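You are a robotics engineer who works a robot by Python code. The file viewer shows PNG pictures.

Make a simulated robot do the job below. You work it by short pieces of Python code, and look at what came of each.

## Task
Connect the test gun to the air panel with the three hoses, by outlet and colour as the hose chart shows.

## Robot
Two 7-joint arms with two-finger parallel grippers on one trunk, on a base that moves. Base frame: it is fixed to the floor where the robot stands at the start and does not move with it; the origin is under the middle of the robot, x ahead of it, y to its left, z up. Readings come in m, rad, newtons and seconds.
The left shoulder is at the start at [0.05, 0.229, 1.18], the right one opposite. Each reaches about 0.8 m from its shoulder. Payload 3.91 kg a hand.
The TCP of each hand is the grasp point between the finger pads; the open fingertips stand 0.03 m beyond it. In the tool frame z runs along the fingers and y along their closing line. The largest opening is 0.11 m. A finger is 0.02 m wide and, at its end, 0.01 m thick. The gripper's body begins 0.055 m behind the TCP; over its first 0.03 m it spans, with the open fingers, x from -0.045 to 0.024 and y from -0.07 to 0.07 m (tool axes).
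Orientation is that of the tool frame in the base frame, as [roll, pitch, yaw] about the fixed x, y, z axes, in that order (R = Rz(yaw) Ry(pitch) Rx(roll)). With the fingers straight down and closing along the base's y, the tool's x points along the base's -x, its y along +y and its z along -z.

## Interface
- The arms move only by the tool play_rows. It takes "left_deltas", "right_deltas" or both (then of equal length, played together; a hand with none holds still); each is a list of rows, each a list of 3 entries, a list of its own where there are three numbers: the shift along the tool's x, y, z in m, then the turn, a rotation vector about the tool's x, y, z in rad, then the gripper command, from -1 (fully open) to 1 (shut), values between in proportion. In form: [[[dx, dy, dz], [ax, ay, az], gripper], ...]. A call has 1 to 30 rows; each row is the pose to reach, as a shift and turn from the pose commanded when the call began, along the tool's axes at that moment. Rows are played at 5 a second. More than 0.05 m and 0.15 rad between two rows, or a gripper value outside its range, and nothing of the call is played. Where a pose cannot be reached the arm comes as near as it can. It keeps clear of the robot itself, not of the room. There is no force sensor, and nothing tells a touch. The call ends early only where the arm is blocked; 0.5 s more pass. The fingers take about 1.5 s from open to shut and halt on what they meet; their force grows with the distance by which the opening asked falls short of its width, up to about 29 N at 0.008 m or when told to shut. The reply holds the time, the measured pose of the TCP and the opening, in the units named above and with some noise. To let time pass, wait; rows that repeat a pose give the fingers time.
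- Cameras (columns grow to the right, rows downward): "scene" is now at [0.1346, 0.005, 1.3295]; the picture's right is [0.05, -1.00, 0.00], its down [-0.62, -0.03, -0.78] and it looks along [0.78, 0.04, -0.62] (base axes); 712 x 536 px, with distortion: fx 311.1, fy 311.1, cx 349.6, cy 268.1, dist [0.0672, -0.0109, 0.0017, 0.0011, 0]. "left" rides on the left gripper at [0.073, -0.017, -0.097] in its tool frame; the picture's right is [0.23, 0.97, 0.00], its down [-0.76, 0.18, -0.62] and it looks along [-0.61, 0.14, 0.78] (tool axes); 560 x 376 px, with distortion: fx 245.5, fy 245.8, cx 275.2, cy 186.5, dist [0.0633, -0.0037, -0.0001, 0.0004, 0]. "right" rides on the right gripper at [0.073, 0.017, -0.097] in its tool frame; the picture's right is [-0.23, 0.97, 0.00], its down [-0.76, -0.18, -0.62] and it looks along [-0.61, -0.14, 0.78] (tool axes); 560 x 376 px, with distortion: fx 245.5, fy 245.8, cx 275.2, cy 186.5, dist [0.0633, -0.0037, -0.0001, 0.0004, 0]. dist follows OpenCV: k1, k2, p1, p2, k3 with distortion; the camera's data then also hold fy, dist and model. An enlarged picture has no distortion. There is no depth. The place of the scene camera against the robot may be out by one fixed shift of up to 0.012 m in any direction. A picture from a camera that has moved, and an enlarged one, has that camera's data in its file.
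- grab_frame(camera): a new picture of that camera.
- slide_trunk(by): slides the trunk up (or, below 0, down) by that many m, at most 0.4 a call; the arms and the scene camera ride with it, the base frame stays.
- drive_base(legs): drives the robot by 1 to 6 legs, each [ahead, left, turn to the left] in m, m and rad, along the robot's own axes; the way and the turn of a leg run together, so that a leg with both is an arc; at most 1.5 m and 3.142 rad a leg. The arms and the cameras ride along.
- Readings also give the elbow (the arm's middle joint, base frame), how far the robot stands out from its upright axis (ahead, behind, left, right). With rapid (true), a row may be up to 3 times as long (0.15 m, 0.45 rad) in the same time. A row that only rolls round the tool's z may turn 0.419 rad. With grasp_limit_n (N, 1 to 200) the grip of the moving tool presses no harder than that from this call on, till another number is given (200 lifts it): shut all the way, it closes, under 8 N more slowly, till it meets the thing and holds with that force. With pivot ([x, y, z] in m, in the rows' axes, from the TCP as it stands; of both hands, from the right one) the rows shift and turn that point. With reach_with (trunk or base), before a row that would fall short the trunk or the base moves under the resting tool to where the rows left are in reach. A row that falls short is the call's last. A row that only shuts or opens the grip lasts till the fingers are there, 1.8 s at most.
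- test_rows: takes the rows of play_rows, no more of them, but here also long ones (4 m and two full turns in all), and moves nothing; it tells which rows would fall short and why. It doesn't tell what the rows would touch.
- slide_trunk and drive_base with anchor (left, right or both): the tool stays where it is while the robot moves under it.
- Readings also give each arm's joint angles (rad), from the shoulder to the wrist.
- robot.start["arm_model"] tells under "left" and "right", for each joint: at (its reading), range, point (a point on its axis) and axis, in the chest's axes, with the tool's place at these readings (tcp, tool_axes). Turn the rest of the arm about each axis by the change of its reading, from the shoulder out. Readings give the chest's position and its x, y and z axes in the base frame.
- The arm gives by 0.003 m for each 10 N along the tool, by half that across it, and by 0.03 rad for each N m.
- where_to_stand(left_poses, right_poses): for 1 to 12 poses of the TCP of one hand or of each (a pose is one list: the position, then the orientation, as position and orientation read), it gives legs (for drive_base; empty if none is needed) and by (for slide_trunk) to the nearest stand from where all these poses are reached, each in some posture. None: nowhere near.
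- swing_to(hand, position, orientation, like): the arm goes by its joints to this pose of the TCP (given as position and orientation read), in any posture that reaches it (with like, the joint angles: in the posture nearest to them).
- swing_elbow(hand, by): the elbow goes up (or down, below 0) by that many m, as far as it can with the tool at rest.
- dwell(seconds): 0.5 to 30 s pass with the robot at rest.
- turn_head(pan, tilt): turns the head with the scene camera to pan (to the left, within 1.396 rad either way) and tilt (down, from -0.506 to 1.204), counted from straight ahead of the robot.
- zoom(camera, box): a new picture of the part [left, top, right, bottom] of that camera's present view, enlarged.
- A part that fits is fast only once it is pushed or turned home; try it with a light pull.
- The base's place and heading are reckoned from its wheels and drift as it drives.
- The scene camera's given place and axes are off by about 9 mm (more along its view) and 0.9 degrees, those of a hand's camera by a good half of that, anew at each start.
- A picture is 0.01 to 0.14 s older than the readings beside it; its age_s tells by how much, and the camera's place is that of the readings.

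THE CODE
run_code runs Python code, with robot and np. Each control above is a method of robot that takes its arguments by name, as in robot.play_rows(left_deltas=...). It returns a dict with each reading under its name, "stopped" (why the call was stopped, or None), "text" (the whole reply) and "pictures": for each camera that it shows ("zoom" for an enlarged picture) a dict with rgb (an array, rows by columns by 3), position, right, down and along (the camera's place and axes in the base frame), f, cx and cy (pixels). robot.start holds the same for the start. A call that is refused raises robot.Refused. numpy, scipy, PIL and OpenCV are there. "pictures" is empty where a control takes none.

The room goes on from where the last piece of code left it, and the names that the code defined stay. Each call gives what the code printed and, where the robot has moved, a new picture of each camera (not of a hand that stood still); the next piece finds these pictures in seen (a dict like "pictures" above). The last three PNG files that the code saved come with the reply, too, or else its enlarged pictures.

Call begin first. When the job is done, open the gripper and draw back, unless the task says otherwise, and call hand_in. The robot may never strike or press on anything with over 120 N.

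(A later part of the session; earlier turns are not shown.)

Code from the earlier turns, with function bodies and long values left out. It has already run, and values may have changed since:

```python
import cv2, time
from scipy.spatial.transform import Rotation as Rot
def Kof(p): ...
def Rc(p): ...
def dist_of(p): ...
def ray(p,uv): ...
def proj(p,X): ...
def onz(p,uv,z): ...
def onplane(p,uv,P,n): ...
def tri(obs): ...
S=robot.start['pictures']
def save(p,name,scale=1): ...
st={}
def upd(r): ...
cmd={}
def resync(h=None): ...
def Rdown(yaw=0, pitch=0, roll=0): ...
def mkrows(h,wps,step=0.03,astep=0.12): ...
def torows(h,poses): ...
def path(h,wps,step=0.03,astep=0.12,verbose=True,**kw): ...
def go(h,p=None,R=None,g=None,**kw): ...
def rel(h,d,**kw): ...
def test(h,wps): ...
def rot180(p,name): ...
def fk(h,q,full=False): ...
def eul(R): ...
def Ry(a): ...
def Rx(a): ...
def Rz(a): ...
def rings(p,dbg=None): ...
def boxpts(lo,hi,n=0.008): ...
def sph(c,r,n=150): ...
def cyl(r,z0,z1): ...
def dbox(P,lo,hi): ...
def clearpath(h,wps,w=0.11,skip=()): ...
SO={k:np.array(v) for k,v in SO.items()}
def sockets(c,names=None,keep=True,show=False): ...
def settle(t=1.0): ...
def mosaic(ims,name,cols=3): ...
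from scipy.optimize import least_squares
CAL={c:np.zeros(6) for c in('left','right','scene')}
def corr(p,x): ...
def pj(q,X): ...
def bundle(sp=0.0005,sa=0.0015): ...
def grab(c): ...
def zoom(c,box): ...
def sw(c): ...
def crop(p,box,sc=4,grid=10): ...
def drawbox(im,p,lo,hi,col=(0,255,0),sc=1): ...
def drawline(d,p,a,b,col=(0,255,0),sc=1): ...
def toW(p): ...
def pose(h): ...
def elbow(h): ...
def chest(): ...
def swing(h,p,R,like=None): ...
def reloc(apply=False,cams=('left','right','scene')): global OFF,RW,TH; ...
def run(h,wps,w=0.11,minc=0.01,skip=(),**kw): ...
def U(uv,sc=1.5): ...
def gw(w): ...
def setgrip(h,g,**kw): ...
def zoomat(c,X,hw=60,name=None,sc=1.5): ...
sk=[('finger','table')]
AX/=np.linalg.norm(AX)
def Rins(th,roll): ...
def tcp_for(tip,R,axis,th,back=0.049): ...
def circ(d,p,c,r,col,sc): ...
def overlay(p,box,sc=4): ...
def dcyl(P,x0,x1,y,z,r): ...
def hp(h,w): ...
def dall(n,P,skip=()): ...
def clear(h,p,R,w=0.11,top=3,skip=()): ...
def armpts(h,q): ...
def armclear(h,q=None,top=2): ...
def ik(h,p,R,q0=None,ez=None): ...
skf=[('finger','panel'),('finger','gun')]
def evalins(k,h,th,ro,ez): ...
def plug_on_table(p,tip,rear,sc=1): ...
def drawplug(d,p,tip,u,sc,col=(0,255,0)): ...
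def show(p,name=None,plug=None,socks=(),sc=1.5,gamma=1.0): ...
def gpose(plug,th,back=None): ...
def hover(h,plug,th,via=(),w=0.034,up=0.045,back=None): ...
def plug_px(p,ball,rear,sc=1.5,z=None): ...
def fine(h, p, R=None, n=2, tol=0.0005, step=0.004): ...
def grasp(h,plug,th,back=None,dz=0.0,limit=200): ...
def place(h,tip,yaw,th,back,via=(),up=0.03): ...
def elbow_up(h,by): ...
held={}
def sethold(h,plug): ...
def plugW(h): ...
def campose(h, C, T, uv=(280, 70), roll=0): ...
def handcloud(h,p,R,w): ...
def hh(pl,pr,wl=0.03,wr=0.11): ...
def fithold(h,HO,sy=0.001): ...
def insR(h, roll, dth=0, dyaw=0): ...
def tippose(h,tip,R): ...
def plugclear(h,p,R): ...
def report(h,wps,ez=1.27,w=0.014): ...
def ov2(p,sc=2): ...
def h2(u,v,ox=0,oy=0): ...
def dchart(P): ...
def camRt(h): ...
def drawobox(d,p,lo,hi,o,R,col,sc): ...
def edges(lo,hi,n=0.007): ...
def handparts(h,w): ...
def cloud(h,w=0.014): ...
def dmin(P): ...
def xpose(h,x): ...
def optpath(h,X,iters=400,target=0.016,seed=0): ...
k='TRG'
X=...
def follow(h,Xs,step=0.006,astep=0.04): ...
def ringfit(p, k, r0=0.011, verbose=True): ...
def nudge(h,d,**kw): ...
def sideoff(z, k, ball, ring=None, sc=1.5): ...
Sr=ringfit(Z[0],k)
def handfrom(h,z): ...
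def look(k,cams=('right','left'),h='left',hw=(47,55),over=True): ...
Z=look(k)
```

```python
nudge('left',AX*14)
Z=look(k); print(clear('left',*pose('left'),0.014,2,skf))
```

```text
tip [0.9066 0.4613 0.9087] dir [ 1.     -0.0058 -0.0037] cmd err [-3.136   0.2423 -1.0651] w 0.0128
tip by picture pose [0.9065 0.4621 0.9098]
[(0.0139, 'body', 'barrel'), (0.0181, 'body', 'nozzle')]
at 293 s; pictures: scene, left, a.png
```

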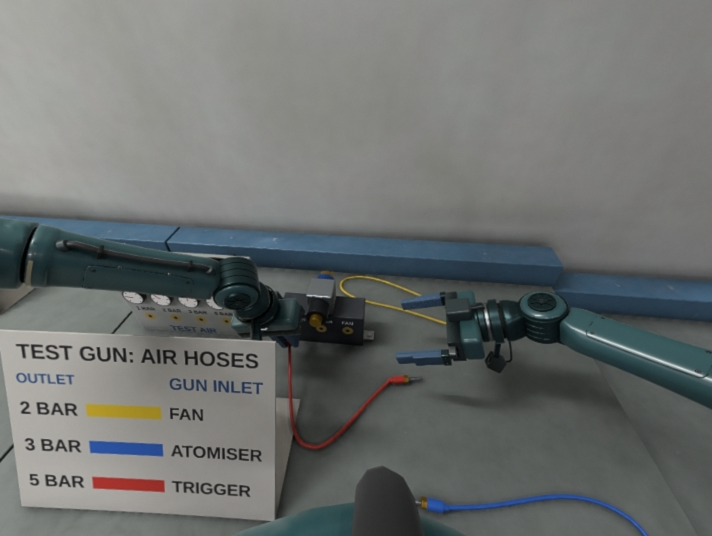

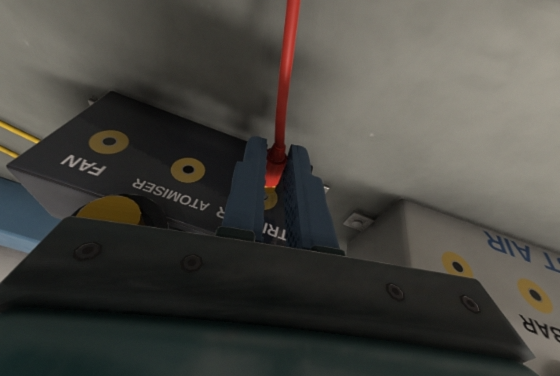

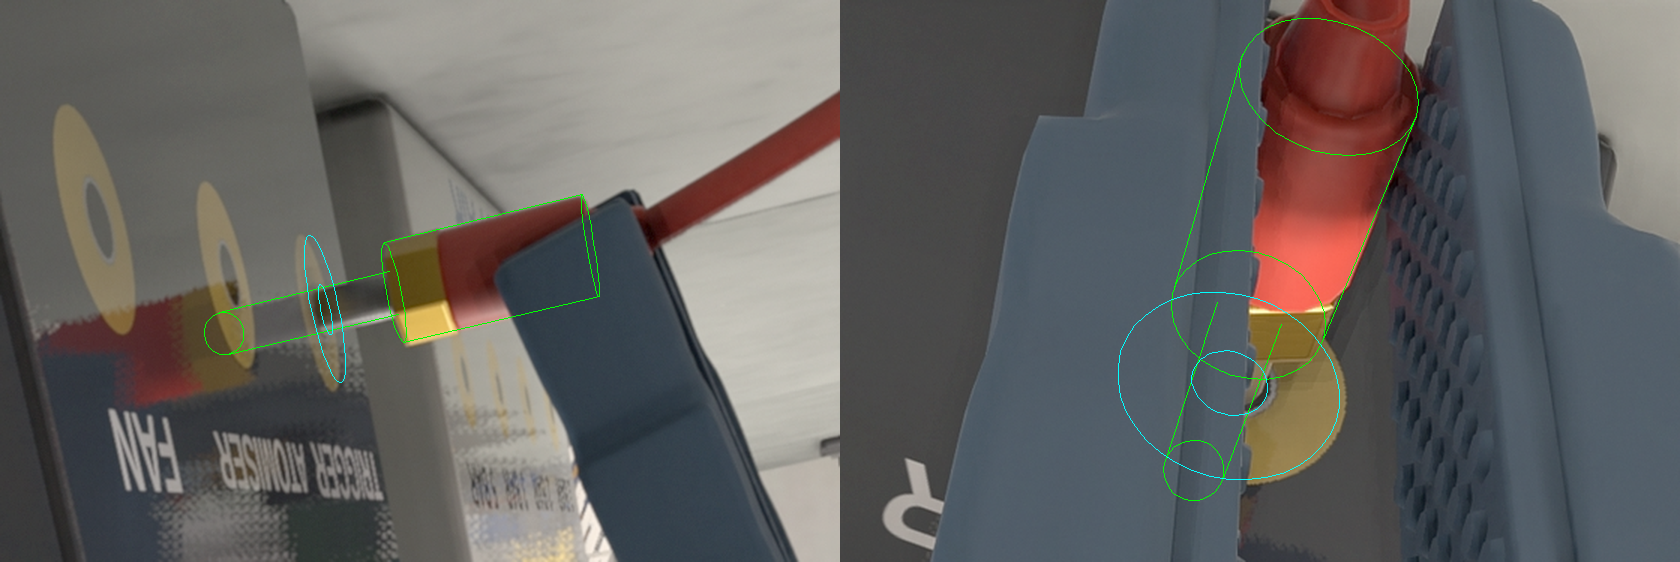

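```python
nudge('left',AX*7)
Z=look(k)
```

```text
tip [0.9094 0.4597 0.9077] dir [ 0.9998 -0.0078 -0.0179] cmd err [-6.9608 -1.2909 -1.1651] w 0.0128
tip by picture pose [0.908  0.4604 0.9085]
at 294 s; pictures: scene, a.png
```

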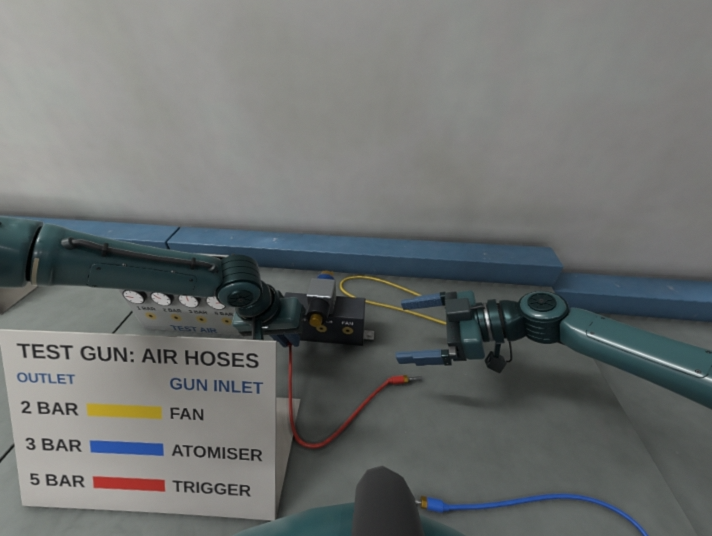

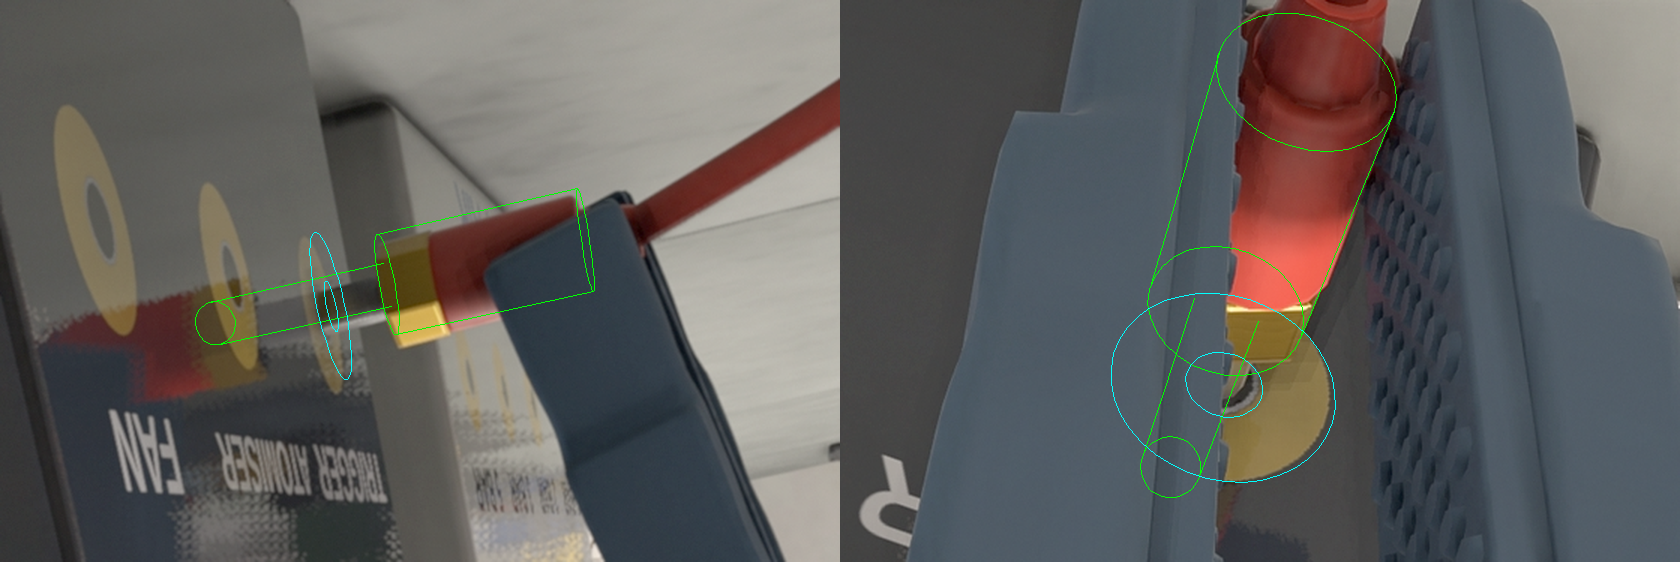

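```python
za=zoomat('right',[0.85,0.45,0.98],80); zb=zoomat('scene',[0.85,0.45,0.98],70)
nudge('left',-AX*6)
Z=look(k,over=False)
mosaic([show(za,gamma=0.6),show(zb,gamma=0.6,sc=1.05)],'b.png',2)
```

```text
tip [0.9095 0.4598 0.9082] dir [ 0.9999 -0.0065 -0.0077] cmd err [-1.1792 -1.2829 -1.2651] w 0.0128
tip by picture pose [0.9089 0.4603 0.9083]
at 296 s; pictures: scene, a.png, b.png
```

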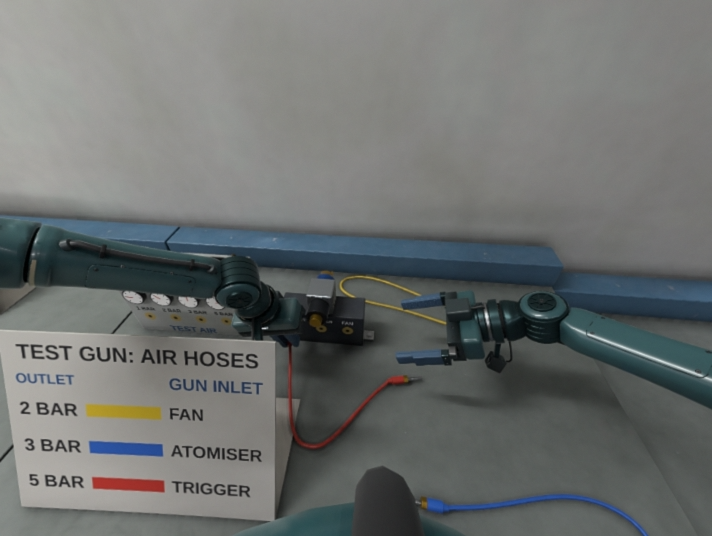

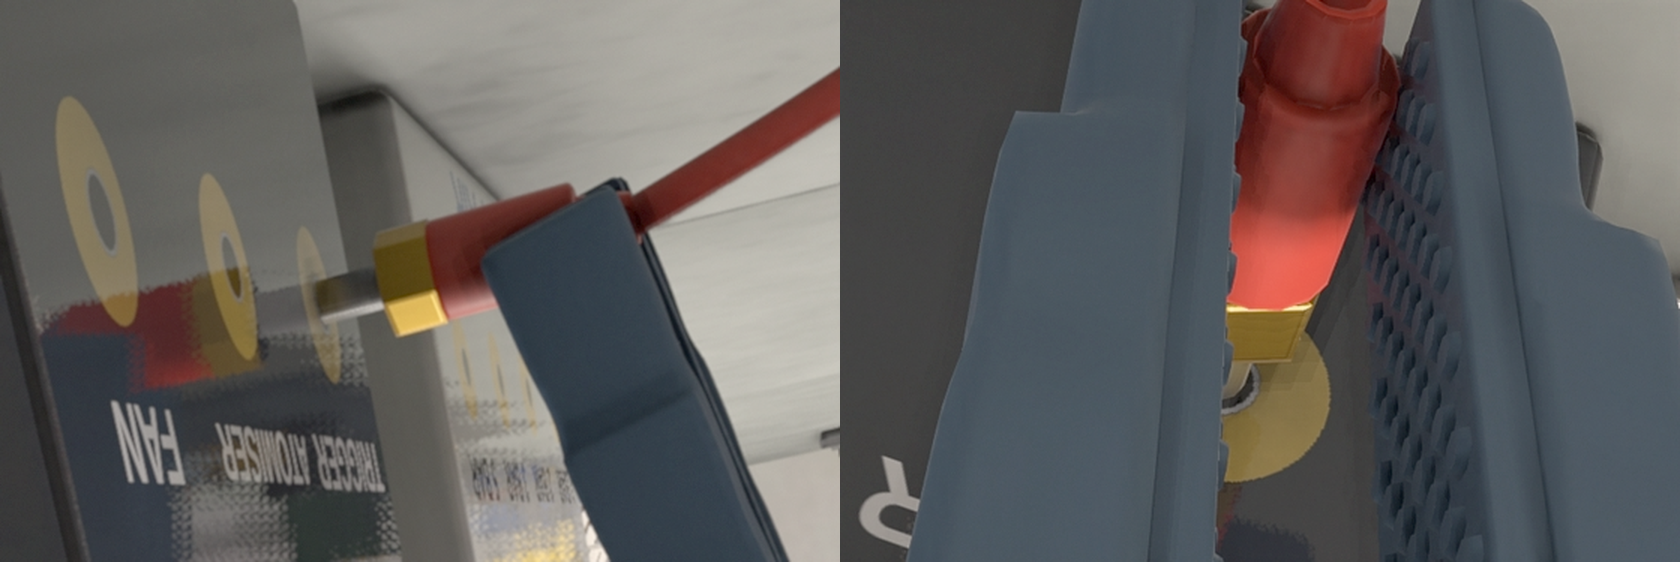

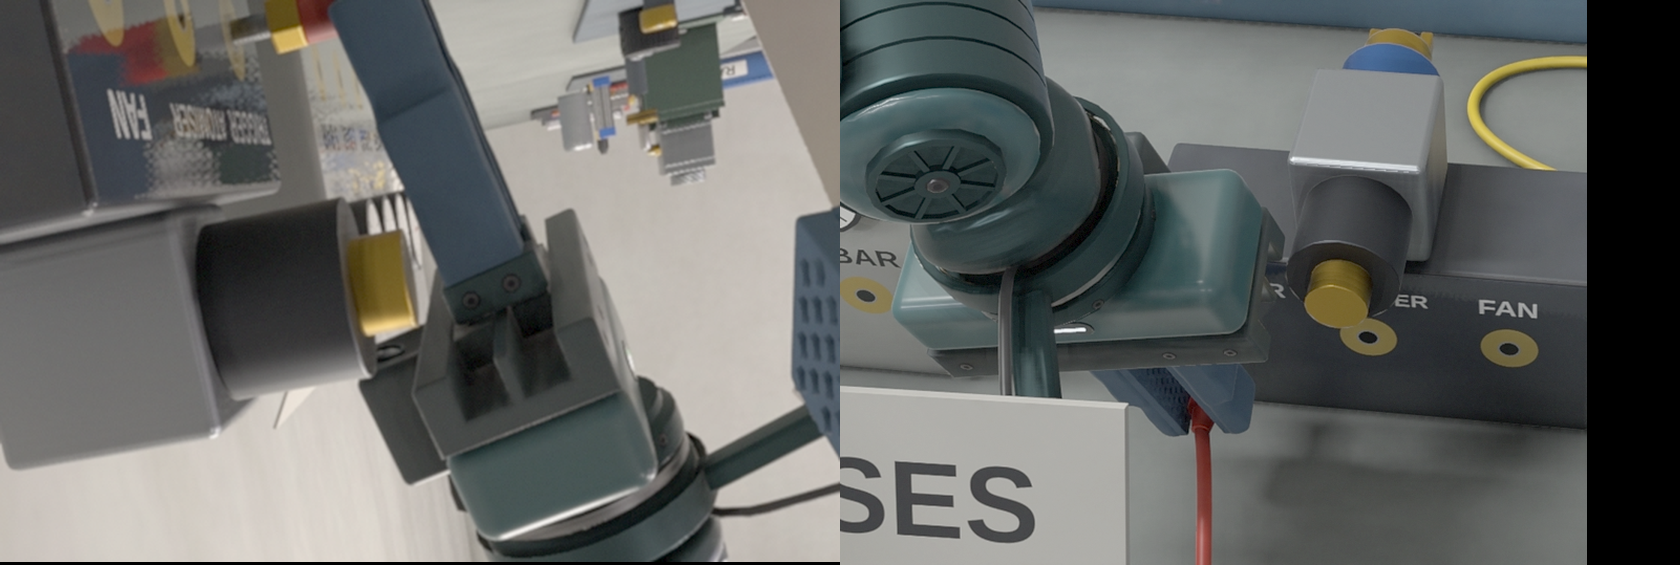

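```python
def nutgap(z,k,ring=None):
    # distance of the nut's front from the face, from the brass pixels in a side view
    n=np.cross([0,0,1.],AX); s=np.arange(0.0,0.035,0.0001); t=np.linspace(-0.006,0.006,25)
    Sr=ringfit(z,k,verbose=False); Sr=SO[k] if Sr is None else Sr
    P=(Sr-np.outer(s,AX))[:,None]+np.outer(t,[0,0,1])[None]; uv=proj(z,P.reshape(-1,3)).astype(np.float32)
    im=cv2.remap(np.array(z['rgb'],np.float32),uv[:,0].reshape(len(s),-1),uv[:,1].reshape(len(s),-1),cv2.INTER_LINEAR)
    yn=((im[...,0]+im[...,1])/2-im[...,2])/(im.mean(2)+5); f=(yn>0.6).mean(1); i=np.where((f>0.7)&(s>0.003))[0]
    return s[i[0]]*1000 if len(i) else None
print(nutgap(Z[0],k))
nudge('left',[0,0.7,0])
for i in range(3):
    nudge('left',-AX*2); z=zoomat('right',SO[k]-AX*0.015,47); print('gap',nutgap(z,k))
show(z,'a.png',gamma=0.7)
```

```text
9.700000000000001
tip [0.9095 0.4599 0.9083] dir [ 0.9999 -0.0088 -0.0077] cmd err [-1.1545 -1.6677 -1.1651] w 0.0128
tip [0.9095 0.46   0.9088] dir [ 0.9999 -0.01   -0.0026] cmd err [ 0.7002 -1.5113 -1.0651] w 0.0128
gap 9.799999999999999
tip [0.9091 0.4612 0.9096] dir [ 1.     -0.008  -0.0006] cmd err [ 2.2166 -0.4086 -0.3651] w 0.0128
gap 9.9
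tip [0.9091 0.4614 0.9099] dir [ 1.     -0.007   0.0054] cmd err [ 4.0954 -0.3492 -0.4651] w 0.0128
gap 10.0
at 300 s; pictures: scene, a.png
```

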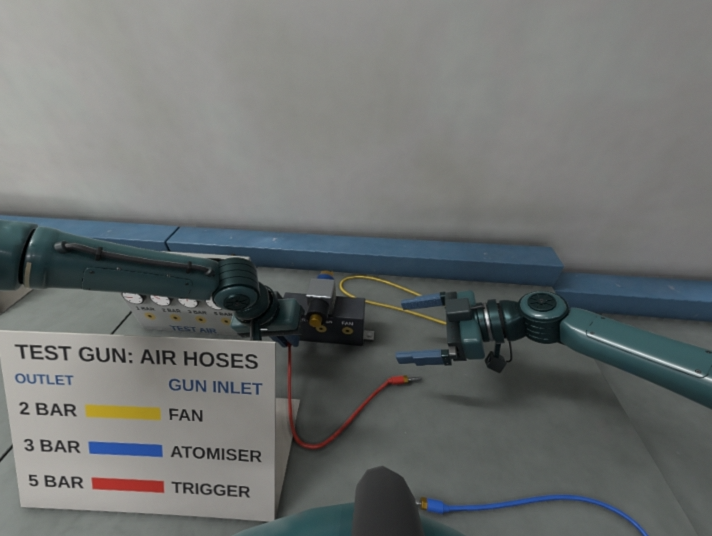

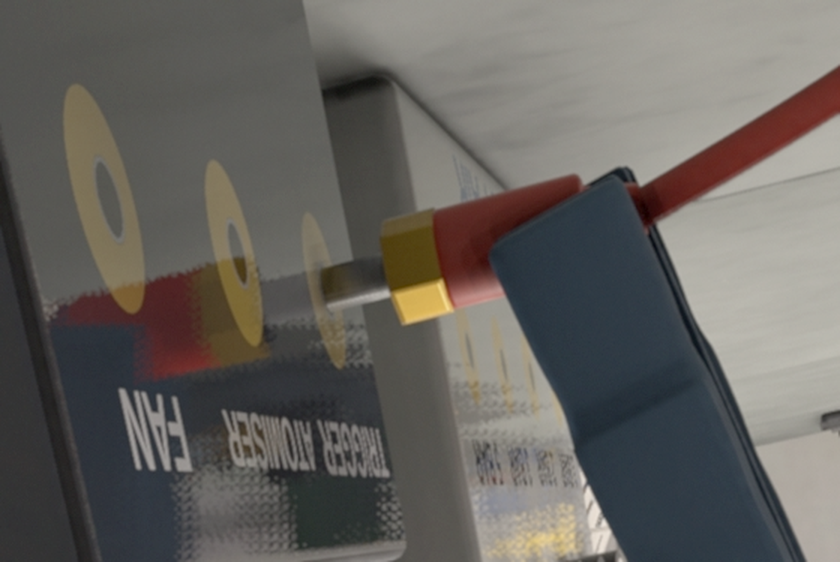

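```python
nudge('left',AX*8)
for i in range(3):
    nudge('left',AX*3); z=zoomat('right',SO[k]-AX*0.015,47); print('gap',nutgap(z,k))
Z=look(k,over=False)
nudge('left',-AX*10)
```

```text
tip [0.9083 0.4617 0.9092] dir [ 1.     -0.0075 -0.0047] cmd err [-4.3891 -0.0031 -0.4651] w 0.0128
tip [0.9086 0.4614 0.9083] dir [ 0.9999 -0.0088 -0.0127] cmd err [-6.9285 -0.1774 -0.8651] w 0.0128
gap 8.3
tip [0.9117 0.4606 0.9071] dir [ 0.9998 -0.0105 -0.0187] cmd err [-6.6793 -0.7921 -1.6651] w 0.0128
gap 4.4
tip [0.9146 0.4617 0.907 ] dir [ 0.9998 -0.0085 -0.0167] cmd err [-6.8161  0.146  -1.9651] w 0.0128
gap 3.1000000000000005
tip by picture pose [0.9142 0.4609 0.9078]
tip [0.9146 0.462  0.9085] dir [ 1.     -0.006   0.0044] cmd err [ 2.6261  0.2485 -1.7651] w 0.0128
at 307 s; pictures: scene, left, a.png
```

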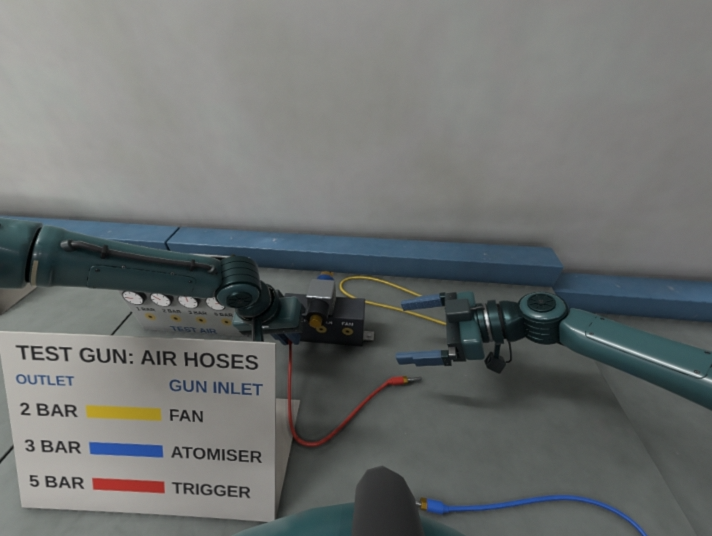

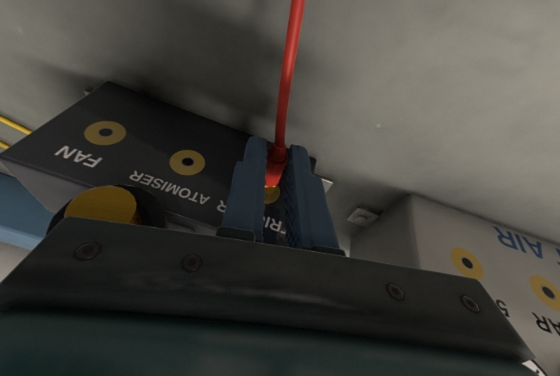

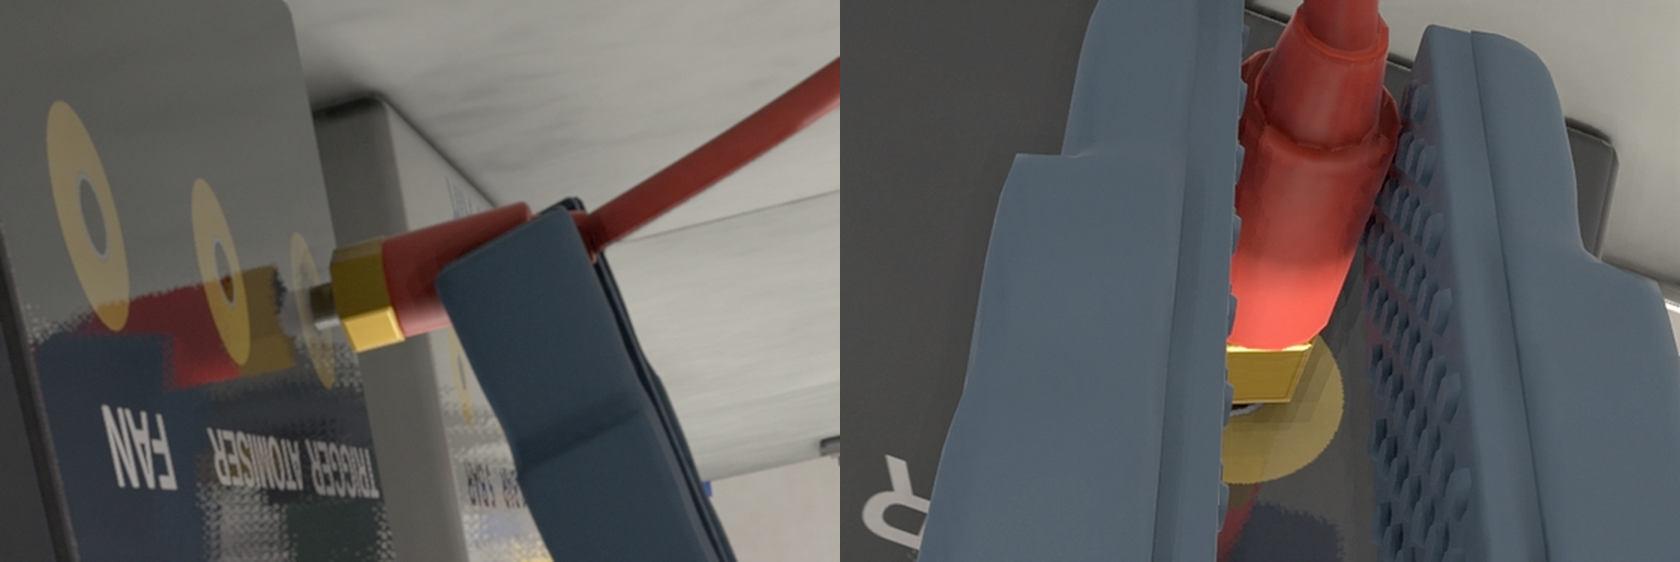

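```python
nudge('left',AX*10)
for i in range(3):
    nudge('left',AX*2.5)
Z=look(k,over=False); print(clear('left',*pose('left'),0.014,2,skf))
```

```text
tip [0.9154 0.4599 0.9076] dir [ 0.9999 -0.0085 -0.0087] cmd err [-6.2607 -1.6738 -1.8651] w 0.0128
tip [0.9173 0.4606 0.9072] dir [ 0.9999 -0.0085 -0.0107] cmd err [-6.7709 -0.9562 -2.0651] w 0.0128
tip [0.9181 0.4607 0.9091] dir [ 0.9999 -0.0085 -0.0107] cmd err [-8.4704 -0.8433 -0.1651] w 0.0128
!! STOP None err [-0.0107 -0.0008 -0.0002] 0.02118934746032501
clock: 312.2
left_position: [0.9391, 0.2482, 0.9355]
left_orientation: [-2.942, 0.226, 2.946]
left_gripper_width: 0.0128
left_joint angles: [1.581, 0.693, -2.114, 1.698, 1.363, -0.759, 1.14]
left_elbow: [0.8143, 0.5333, 1.269]
right_position: [0.8727, 0.0156, 0.987]
right_orientation: [-3.137, 1.186, -1.914]
right_gripper_width: 0.11
right_joint angles: [0.988, 0.775, -1.424, 1.508, 2.477, -0.677, -1.553]
right_elbow: [0.5567, -0.2729, 1.1486]
left joints allow a turn about the tool's z of: [4.189, -1.92]
trunk travel left (down, up): [-0.495, 0.008]
robot x, y, heading: [0.4208, 0.2046, -0.247]
stands out: [0.553, 0.295, 0.487, 0.498]
chest position: [0.4183, 0.2048, 1.2768]
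chest axes: [[0.9694, -0.2454, 0.0022], [0.2454, 0.9694, 0.0001], [-0.0022, 0.0004, 1.0]]
head pan, tilt: [0.099, 0.702]
tip [0.9181 0.4605 0.9084] dir [ 0.9997 -0.0108 -0.0226] cmd err [ 0.0241 -0.097   0.    ] w 0.0128
tip by picture pose [0.9198 0.4604 0.909 ]
[(0.0101, 'body', 'barrel'), (0.0164, 'body', 'nozzle')]
at 313 s; pictures: scene, left, a.png
```

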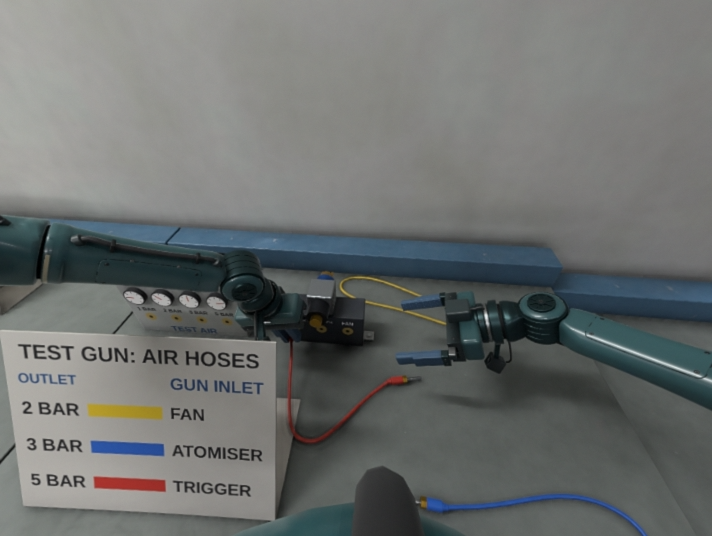

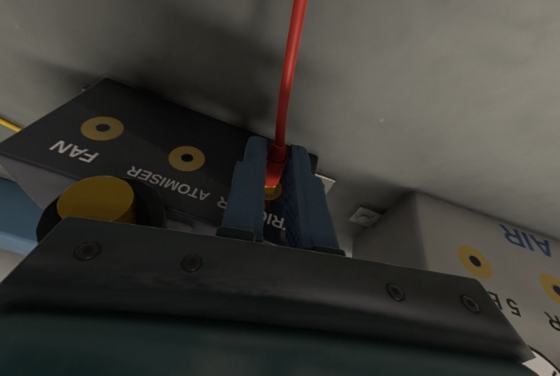

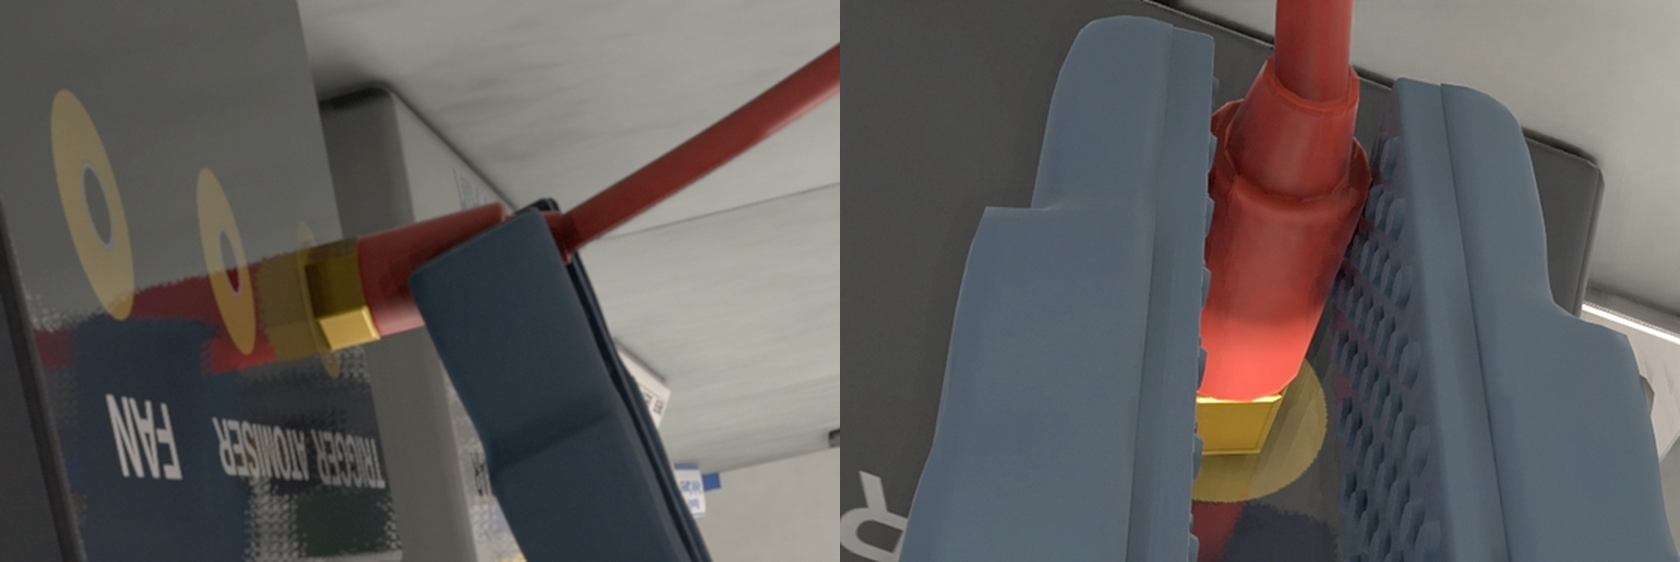

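```python
cmd['left']=(cmd['left'][0]+np.array([0.0107,0.0008,0.0002]),insR('left',-11))
def nudge(h,d,step=0.002):
    poses=mkrows(h,[(cmd[h][0]+np.array(d)/1000.,None,None)],step); r=upd(robot.play_rows(**{h+'_deltas':torows(h,poses)}))
    if r['stopped']: print('STOPPED',r['text']); resync(h)
    else: cmd[h]=poses[-1][:2]
    settle(0.6); e=(pose(h)[0]-cmd[h][0])*1000; print('tip',plugW(h)[0],'dir',plugW(h)[1],'cmd err',np.round(e,1),'w',st[h+'_gripper_width']); return e
nudge('left',-AX*10.5); nudge('left',-AX*3); z1=zoomat('right',SO[k]-AX*0.015,47); nudge('left',AX*3.5)
setgrip('left',gw(0.024)); z2=zoomat('right',SO[k]-AX*0.015,47)
mosaic([show(z1,gamma=0.7),show(z2,gamma=0.7)],'a.png')
p,R=cmd['left']
wp=[(p-R[:,2]*0.02,R),(p-R[:,2]*0.02+[-0.005,0.005,0.05],Rins(8,-11)),(p+[-0.01,0.01,0.2],Rins(5,0))]
print(clearpath('left',wp,0.024,skf)); report('left',wp,w=0.024)
```

```text
tip [0.9181 0.4608 0.9093] dir [ 1.     -0.008  -0.0036] cmd err [-0.6 -0.8 -0.5] w 0.0128
tip [0.9181 0.461  0.9101] dir [ 1.     -0.0068  0.0043] cmd err [ 2.1 -0.7 -0.2] w 0.0128
tip [0.9182 0.4608 0.9101] dir [ 1.     -0.0077  0.0016] cmd err [-1.3 -0.7 -0.1] w 0.0128
left width 0.024
((0.0107, 'cam', 'chart'), 5)
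[0.849 0.471 0.955] [(0.0173, 'finger', 'barrel'), (0.0261, 'finger', 'nozzle')] (-0.0169, 'plug', 'gun') [(0.0441, 'wj', 'chart')] e0.0
[0.844 0.476 1.005] [(0.0125, 'cam', 'chart'), (0.0216, 'finger', 'barrel')] (0.0264, 'plug', 'gun') [(0.0925, 'wj', 'chart')] e0.0
[0.844 0.477 1.136] [(0.1176, 'finger', 'head'), (0.118, 'finger', 'chart')] (0.112, 'plug', 'head') [(0.1186, 'elb', 'chart')] e0.0
at 318 s; pictures: scene, left, a.png
```

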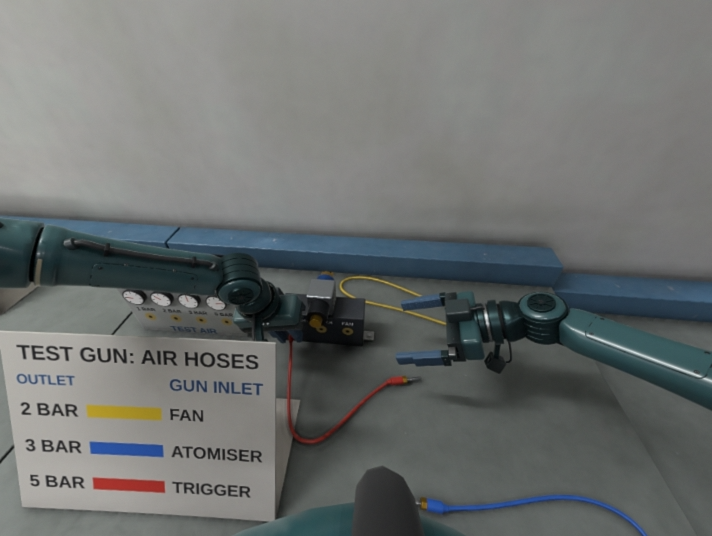

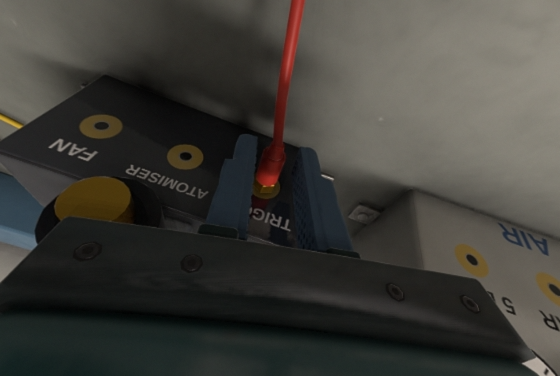

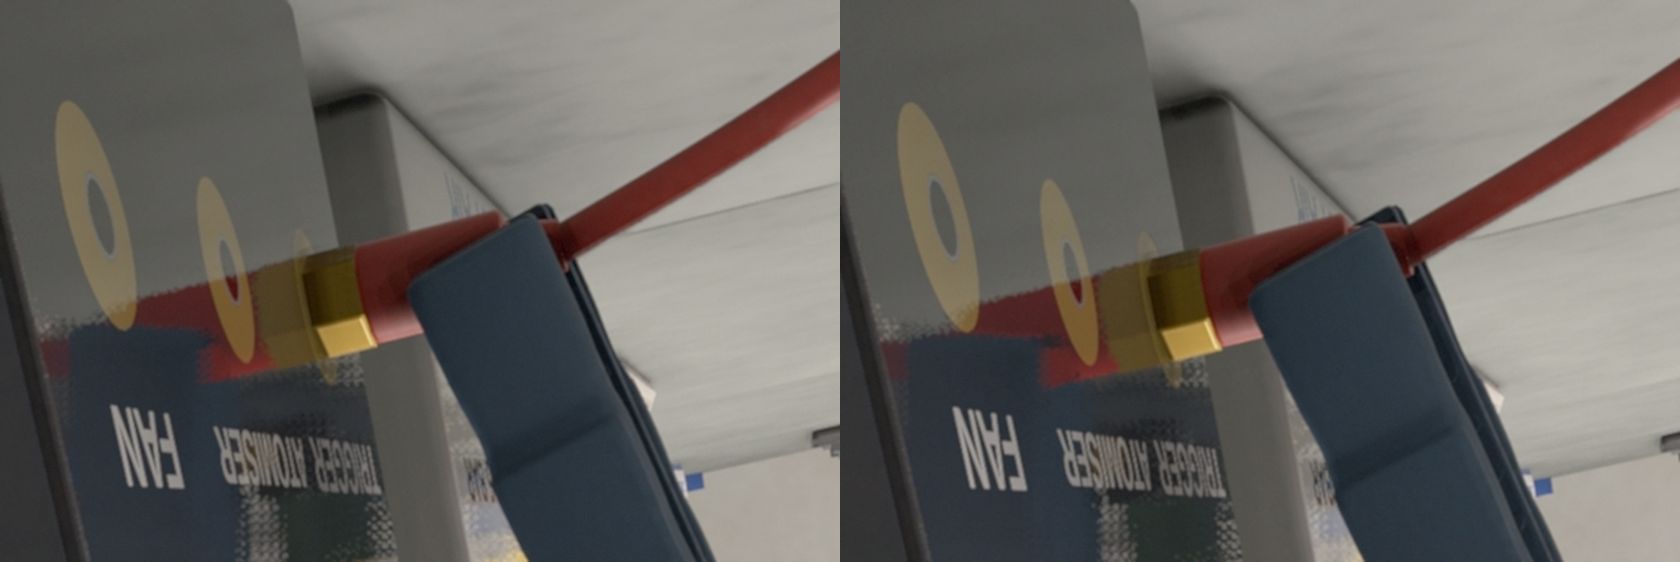

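```python
wp=[(p+[0,0.004,0.02],Rins(12,-11)),(p+[0.0,0.012,0.07],Rins(3,-8)),(p+[0.0,0.02,0.2],Rins(3,0))]
run('left',wp,w=0.024,skip=skf,step=0.01,astep=0.05); 
run('left',[([0.82,0.62,1.2],Rdown(0,10))],w=0.024)
run('right',[([0.78,0.12,1.02],Rdown(60,30)),([0.72,0.05,1.05],Rdown(20,10))]); settle(0.5)
zs=zoomat('scene',[0.8,0.33,0.869],110,'a.png',1.5)
```

```text
clear ((0.0169, 'finger', 'barrel'), 2) every row is in reach
left at [0.8546 0.4863 1.1353] err [ 0.0005 -0.001  -0.0004] aerr 0.007 w 0.024 t 323.5
clear ((0.1165, 'finger', 'panel'), 0) every row is in reach
left at [0.8188 0.6217 1.2001] err [-0.0012  0.0017  0.0001] aerr 0.007 w 0.024 t 325.1
clear ((0.0827, 'cam', 'table'), 0) every row is in reach
right at [0.7196 0.0502 1.0494] err [-0.0004  0.0002 -0.0006] aerr 0.003 w 0.11 t 328.3
at 329 s; pictures: scene, right, left, a.png
```

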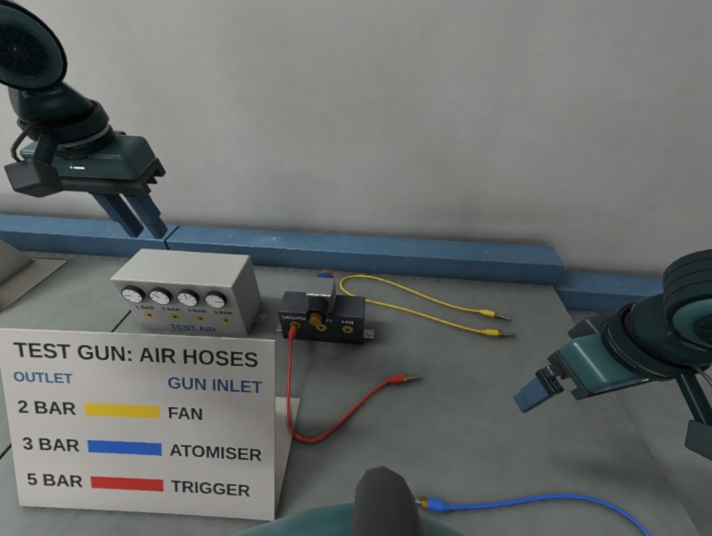

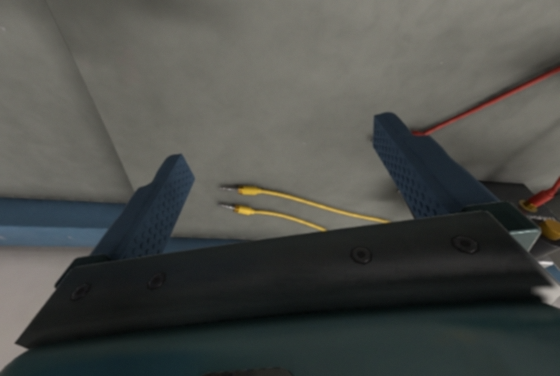

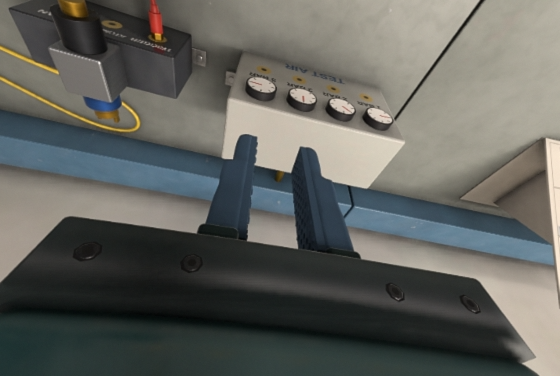

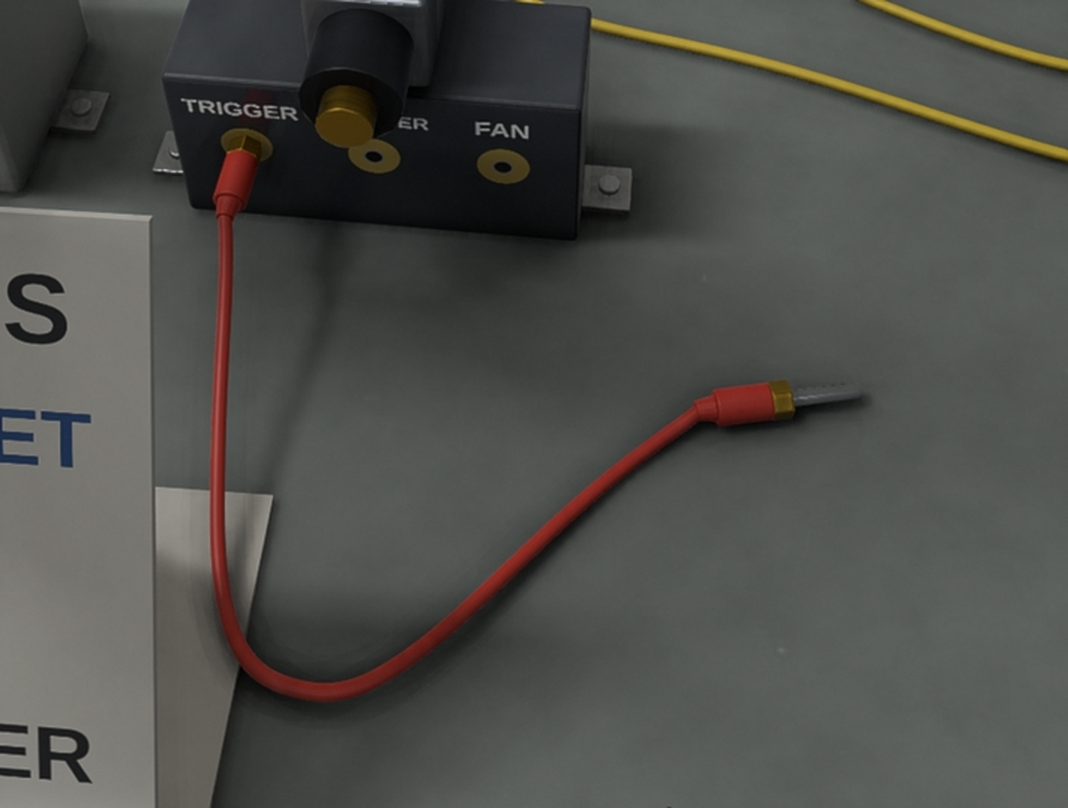

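```python
ZP=0.8675
rf=plug_px(zs,(855,391),(718,408))
def fakehold(h,th,back):
    R=Rdown(0,th); u=np.array([1.,0,0]); p=tcp_for(np.zeros(3),R,u,th,back)+[0,0,-0.0005]; held[h]=(R.T@(-p),R.T@u)
for th,back in ((12,0.056),(12,0.058),(14,0.056),(14,0.058),(16,0.055),(17,0.054)):
    fakehold('left',th,back); print(th,back)
    report('left',[tippose('left',SO['B5']-AX*0.003,insR('left',0)),tippose('left',SO['B5']+AX*0.031,insR('left',0,-1))],w=0.022)
p,R=gpose(rf,14,0.057); q,e,el=ik('left',p,R,ez=1.23); print(q,e,el,armclear('left',q),clear('left',p,R,0.034,2,sk))
```

```text
tip [0.8236 0.2012 0.8675] len 0.0559 (0.057) yaw -76.9
12 0.056
[0.824 0.611 0.935] [(0.0219, 'cam', 'chart'), (0.0233, 'box', 'gB5')] (0.006, 'plug', 'panel') [(0.0259, 'wj', 'chart')] e0.0
[0.858 0.61  0.936] [(-0.0029, 'box', 'panel'), (0.0054, 'box', 'gB5')] (-0.028, 'plug', 'panel') [(0.0544, 'fore', 'chart')] e0.0
12 0.058
[0.822 0.611 0.935] [(0.0202, 'cam', 'chart'), (0.0253, 'box', 'gB5')] (0.006, 'plug', 'panel') [(0.0241, 'wj', 'chart')] e0.0
[0.856 0.61  0.936] [(-0.0009, 'box', 'panel'), (0.005, 'box', 'gB5')] (-0.028, 'plug', 'panel') [(0.0535, 'fore', 'chart')] e0.0
14 0.056
[0.823 0.611 0.935] [(0.0194, 'cam', 'chart'), (0.0268, 'box', 'gB5')] (0.006, 'plug', 'panel') [(0.018, 'wj', 'chart')] e0.0
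[0.858 0.61  0.936] [(0.0005, 'box', 'panel'), (0.0062, 'box', 'gB5')] (-0.028, 'plug', 'panel') [(0.0503, 'fore', 'chart')] e0.0
14 0.058
[0.821 0.611 0.935] [(0.0176, 'cam', 'chart'), (0.0288, 'box', 'gB5')] (0.006, 'plug', 'panel') [(0.0163, 'wj', 'chart')] e0.0
[0.856 0.61  0.936] [(0.0025, 'box', 'panel'), (0.0062, 'box', 'gB5')] (-0.028, 'plug', 'panel') [(0.0494, 'fore', 'chart')] e0.0
16 0.055
[0.823 0.611 0.935] [(0.018, 'cam', 'chart'), (0.0291, 'ball', 'chart')] (0.006, 'plug', 'panel') [(0.011, 'wj', 'chart')] e0.0
[0.858 0.61  0.936] [(0.0029, 'box', 'panel'), (0.0072, 'box', 'gB5')] (-0.028, 'plug', 'panel') [(0.0464, 'fore', 'chart')] e0.0
17 0.054
[0.824 0.611 0.935] [(0.0177, 'cam', 'chart'), (0.0263, 'ball', 'chart')] (0.006, 'plug', 'panel') [(0.008, 'wj', 'chart')] e0.0
[0.858 0.61  0.936] [(0.0036, 'box', 'panel'), (0.0077, 'box', 'gB5')] (-0.028, 'plug', 'panel') [(0.0447, 'fore', 'chart')] e0.0
[ 1.4698  0.1442 -2.0797  1.434   1.539  -0.7953 -0.0151] 4.384012822529429e-05 [0.7178 0.5538 1.2299] [(0.0365, 'fore', 'chart'), (0.0529, 'elb', 'chart')] [(0.0182, 'body', 'gun'), (0.056, 'finger', 'gun')]
at 329 s; pictures: none, as the robot has not moved
```

```python
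BACK=0.058
run('right',[([0.68,-0.1,1.05],Rdown(40,20))])
z=hover('left',rf,16,via=[([0.81,0.40,1.17],Rdown(-40,12)),([0.80,0.26,1.05],Rdown(-77,16))])
```

```text
clear ((0.1569, 'finger', 'table'), 6) every row is in reach
right at [ 0.6814 -0.1005  1.0501] err [ 0.0014 -0.0005  0.0001] aerr 0.005 w 0.11 t 330.4
left width 0.0336
clear ((0.0425, 'body', 'gun'), 44) every row is in reach
left at [0.808  0.2655 0.9376] err [-0.0008  0.0007 -0.0005] aerr 0.003 w 0.0336 t 335.8
arm [(0.0596, 'fore', 'chart'), (0.0773, 'elb', 'chart')] q [1.534, 0.22, -2.0, 1.548, 1.541, -0.853, 0.005] elbow [0.7184 0.5763 1.2498]
at 337 s; pictures: scene, right, left, a.png
```

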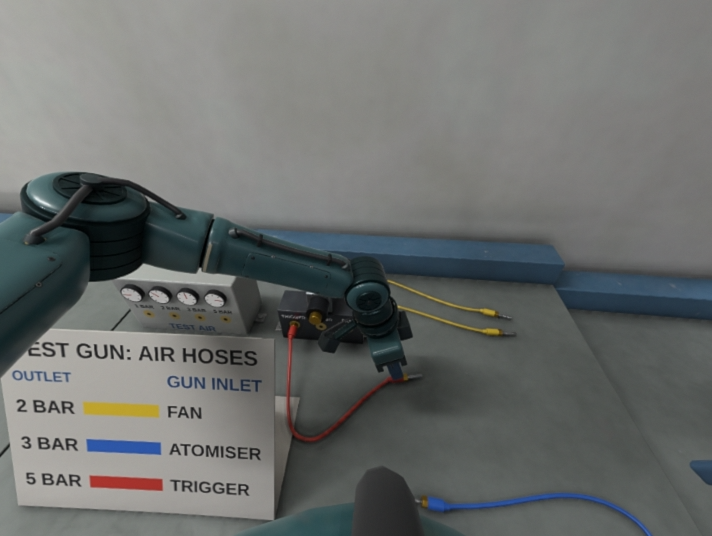

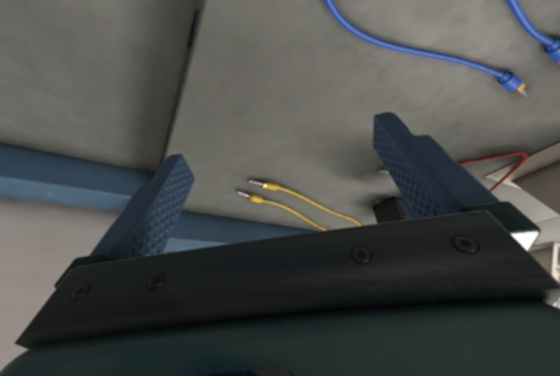

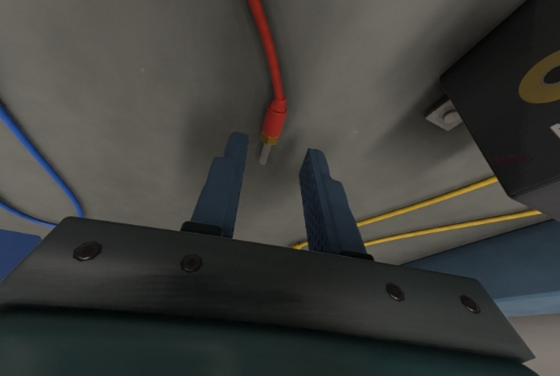

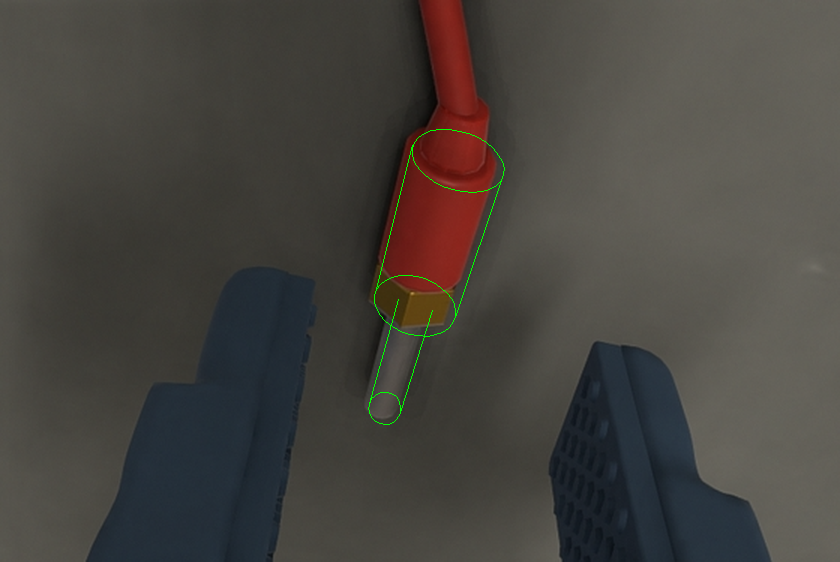

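```python
def grasp(h,plug,th,back=None,dz=0.0,limit=200):
    p,R=gpose(plug,th,back); p=p+[0,0,dz]
    path(h,[(p+[0,0,0.012],R)],step=0.012,verbose=False); settle(0.4)
    go(h,p,R,step=0.004); settle(0.5); print('tcp',pose(h)[0],'want',p,armclear(h,None,1))
    z0=zoomat(h,plug[0]-plug[1]*0.035,90)
    setgrip(h,1,grasp_limit_n=limit)
    z1=zoomat(h,plug[0]-plug[1]*0.035,90); mosaic([show(z0,None,plug,sc=1,gamma=0.7),show(z1,None,plug,sc=1,gamma=0.7)],'a.png')
    held[h]=(R.T@(plug[0]-p),R.T@plug[1]); print(held[h]); return z1
rf=plug_px(z,(382,405),(452,156))
z=grasp('left',rf,16,dz=-0.0005)
```

```text
tip [0.8229 0.2016 0.8675] len 0.0568 (0.057) yaw -76.5
Traceback (most recent call last):
  File "code84", line 11, in <module>
    z=grasp('left',rf,16,dz=-0.0005)
  File "code84", line 4, in grasp
    path(h,[(p+[0,0,0.012],R)],step=0.012,verbose=False); settle(0.4)
                                                          ~~~~~~^^^^^
  File "code23", line 3, in settle
    def settle(t=1.0): upd(robot.dwell(seconds=t))
                           ~~~~~~~~~~~^^^^^^^^^^^
Refused: 0.4 is not a number from 0.5 to 30
at 337 s; pictures: scene, left
```

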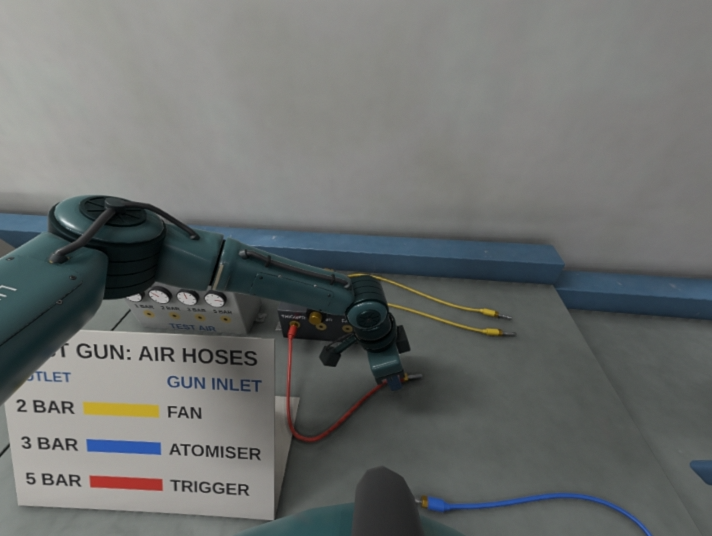

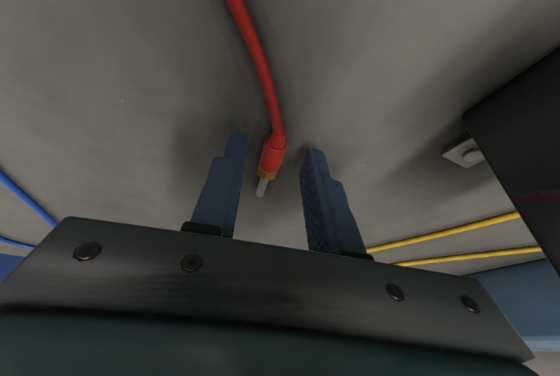

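```python
def settle(t=1.0): upd(robot.dwell(seconds=max(t,0.5)))
print(armclear('left'))
z=grasp('left',rf,16,dz=-0.0005)
```

```text
[(0.0372, 'fore', 'chart'), (0.0526, 'elb', 'chart')]
left at [0.8087 0.2639 0.8925] err [ 0.001  -0.0012 -0.0001] aerr 0.002 w 0.0336 t 339.5
tcp [0.8088 0.2642 0.8927] want [0.8077 0.2651 0.8926] [(0.0299, 'fore', 'chart')]
left width 0.0125
(array([-0.0559,  0.    ,  0.0421]), array([-0.9613, -0.    ,  0.2756]))
at 341 s; pictures: scene, left, a.png
```

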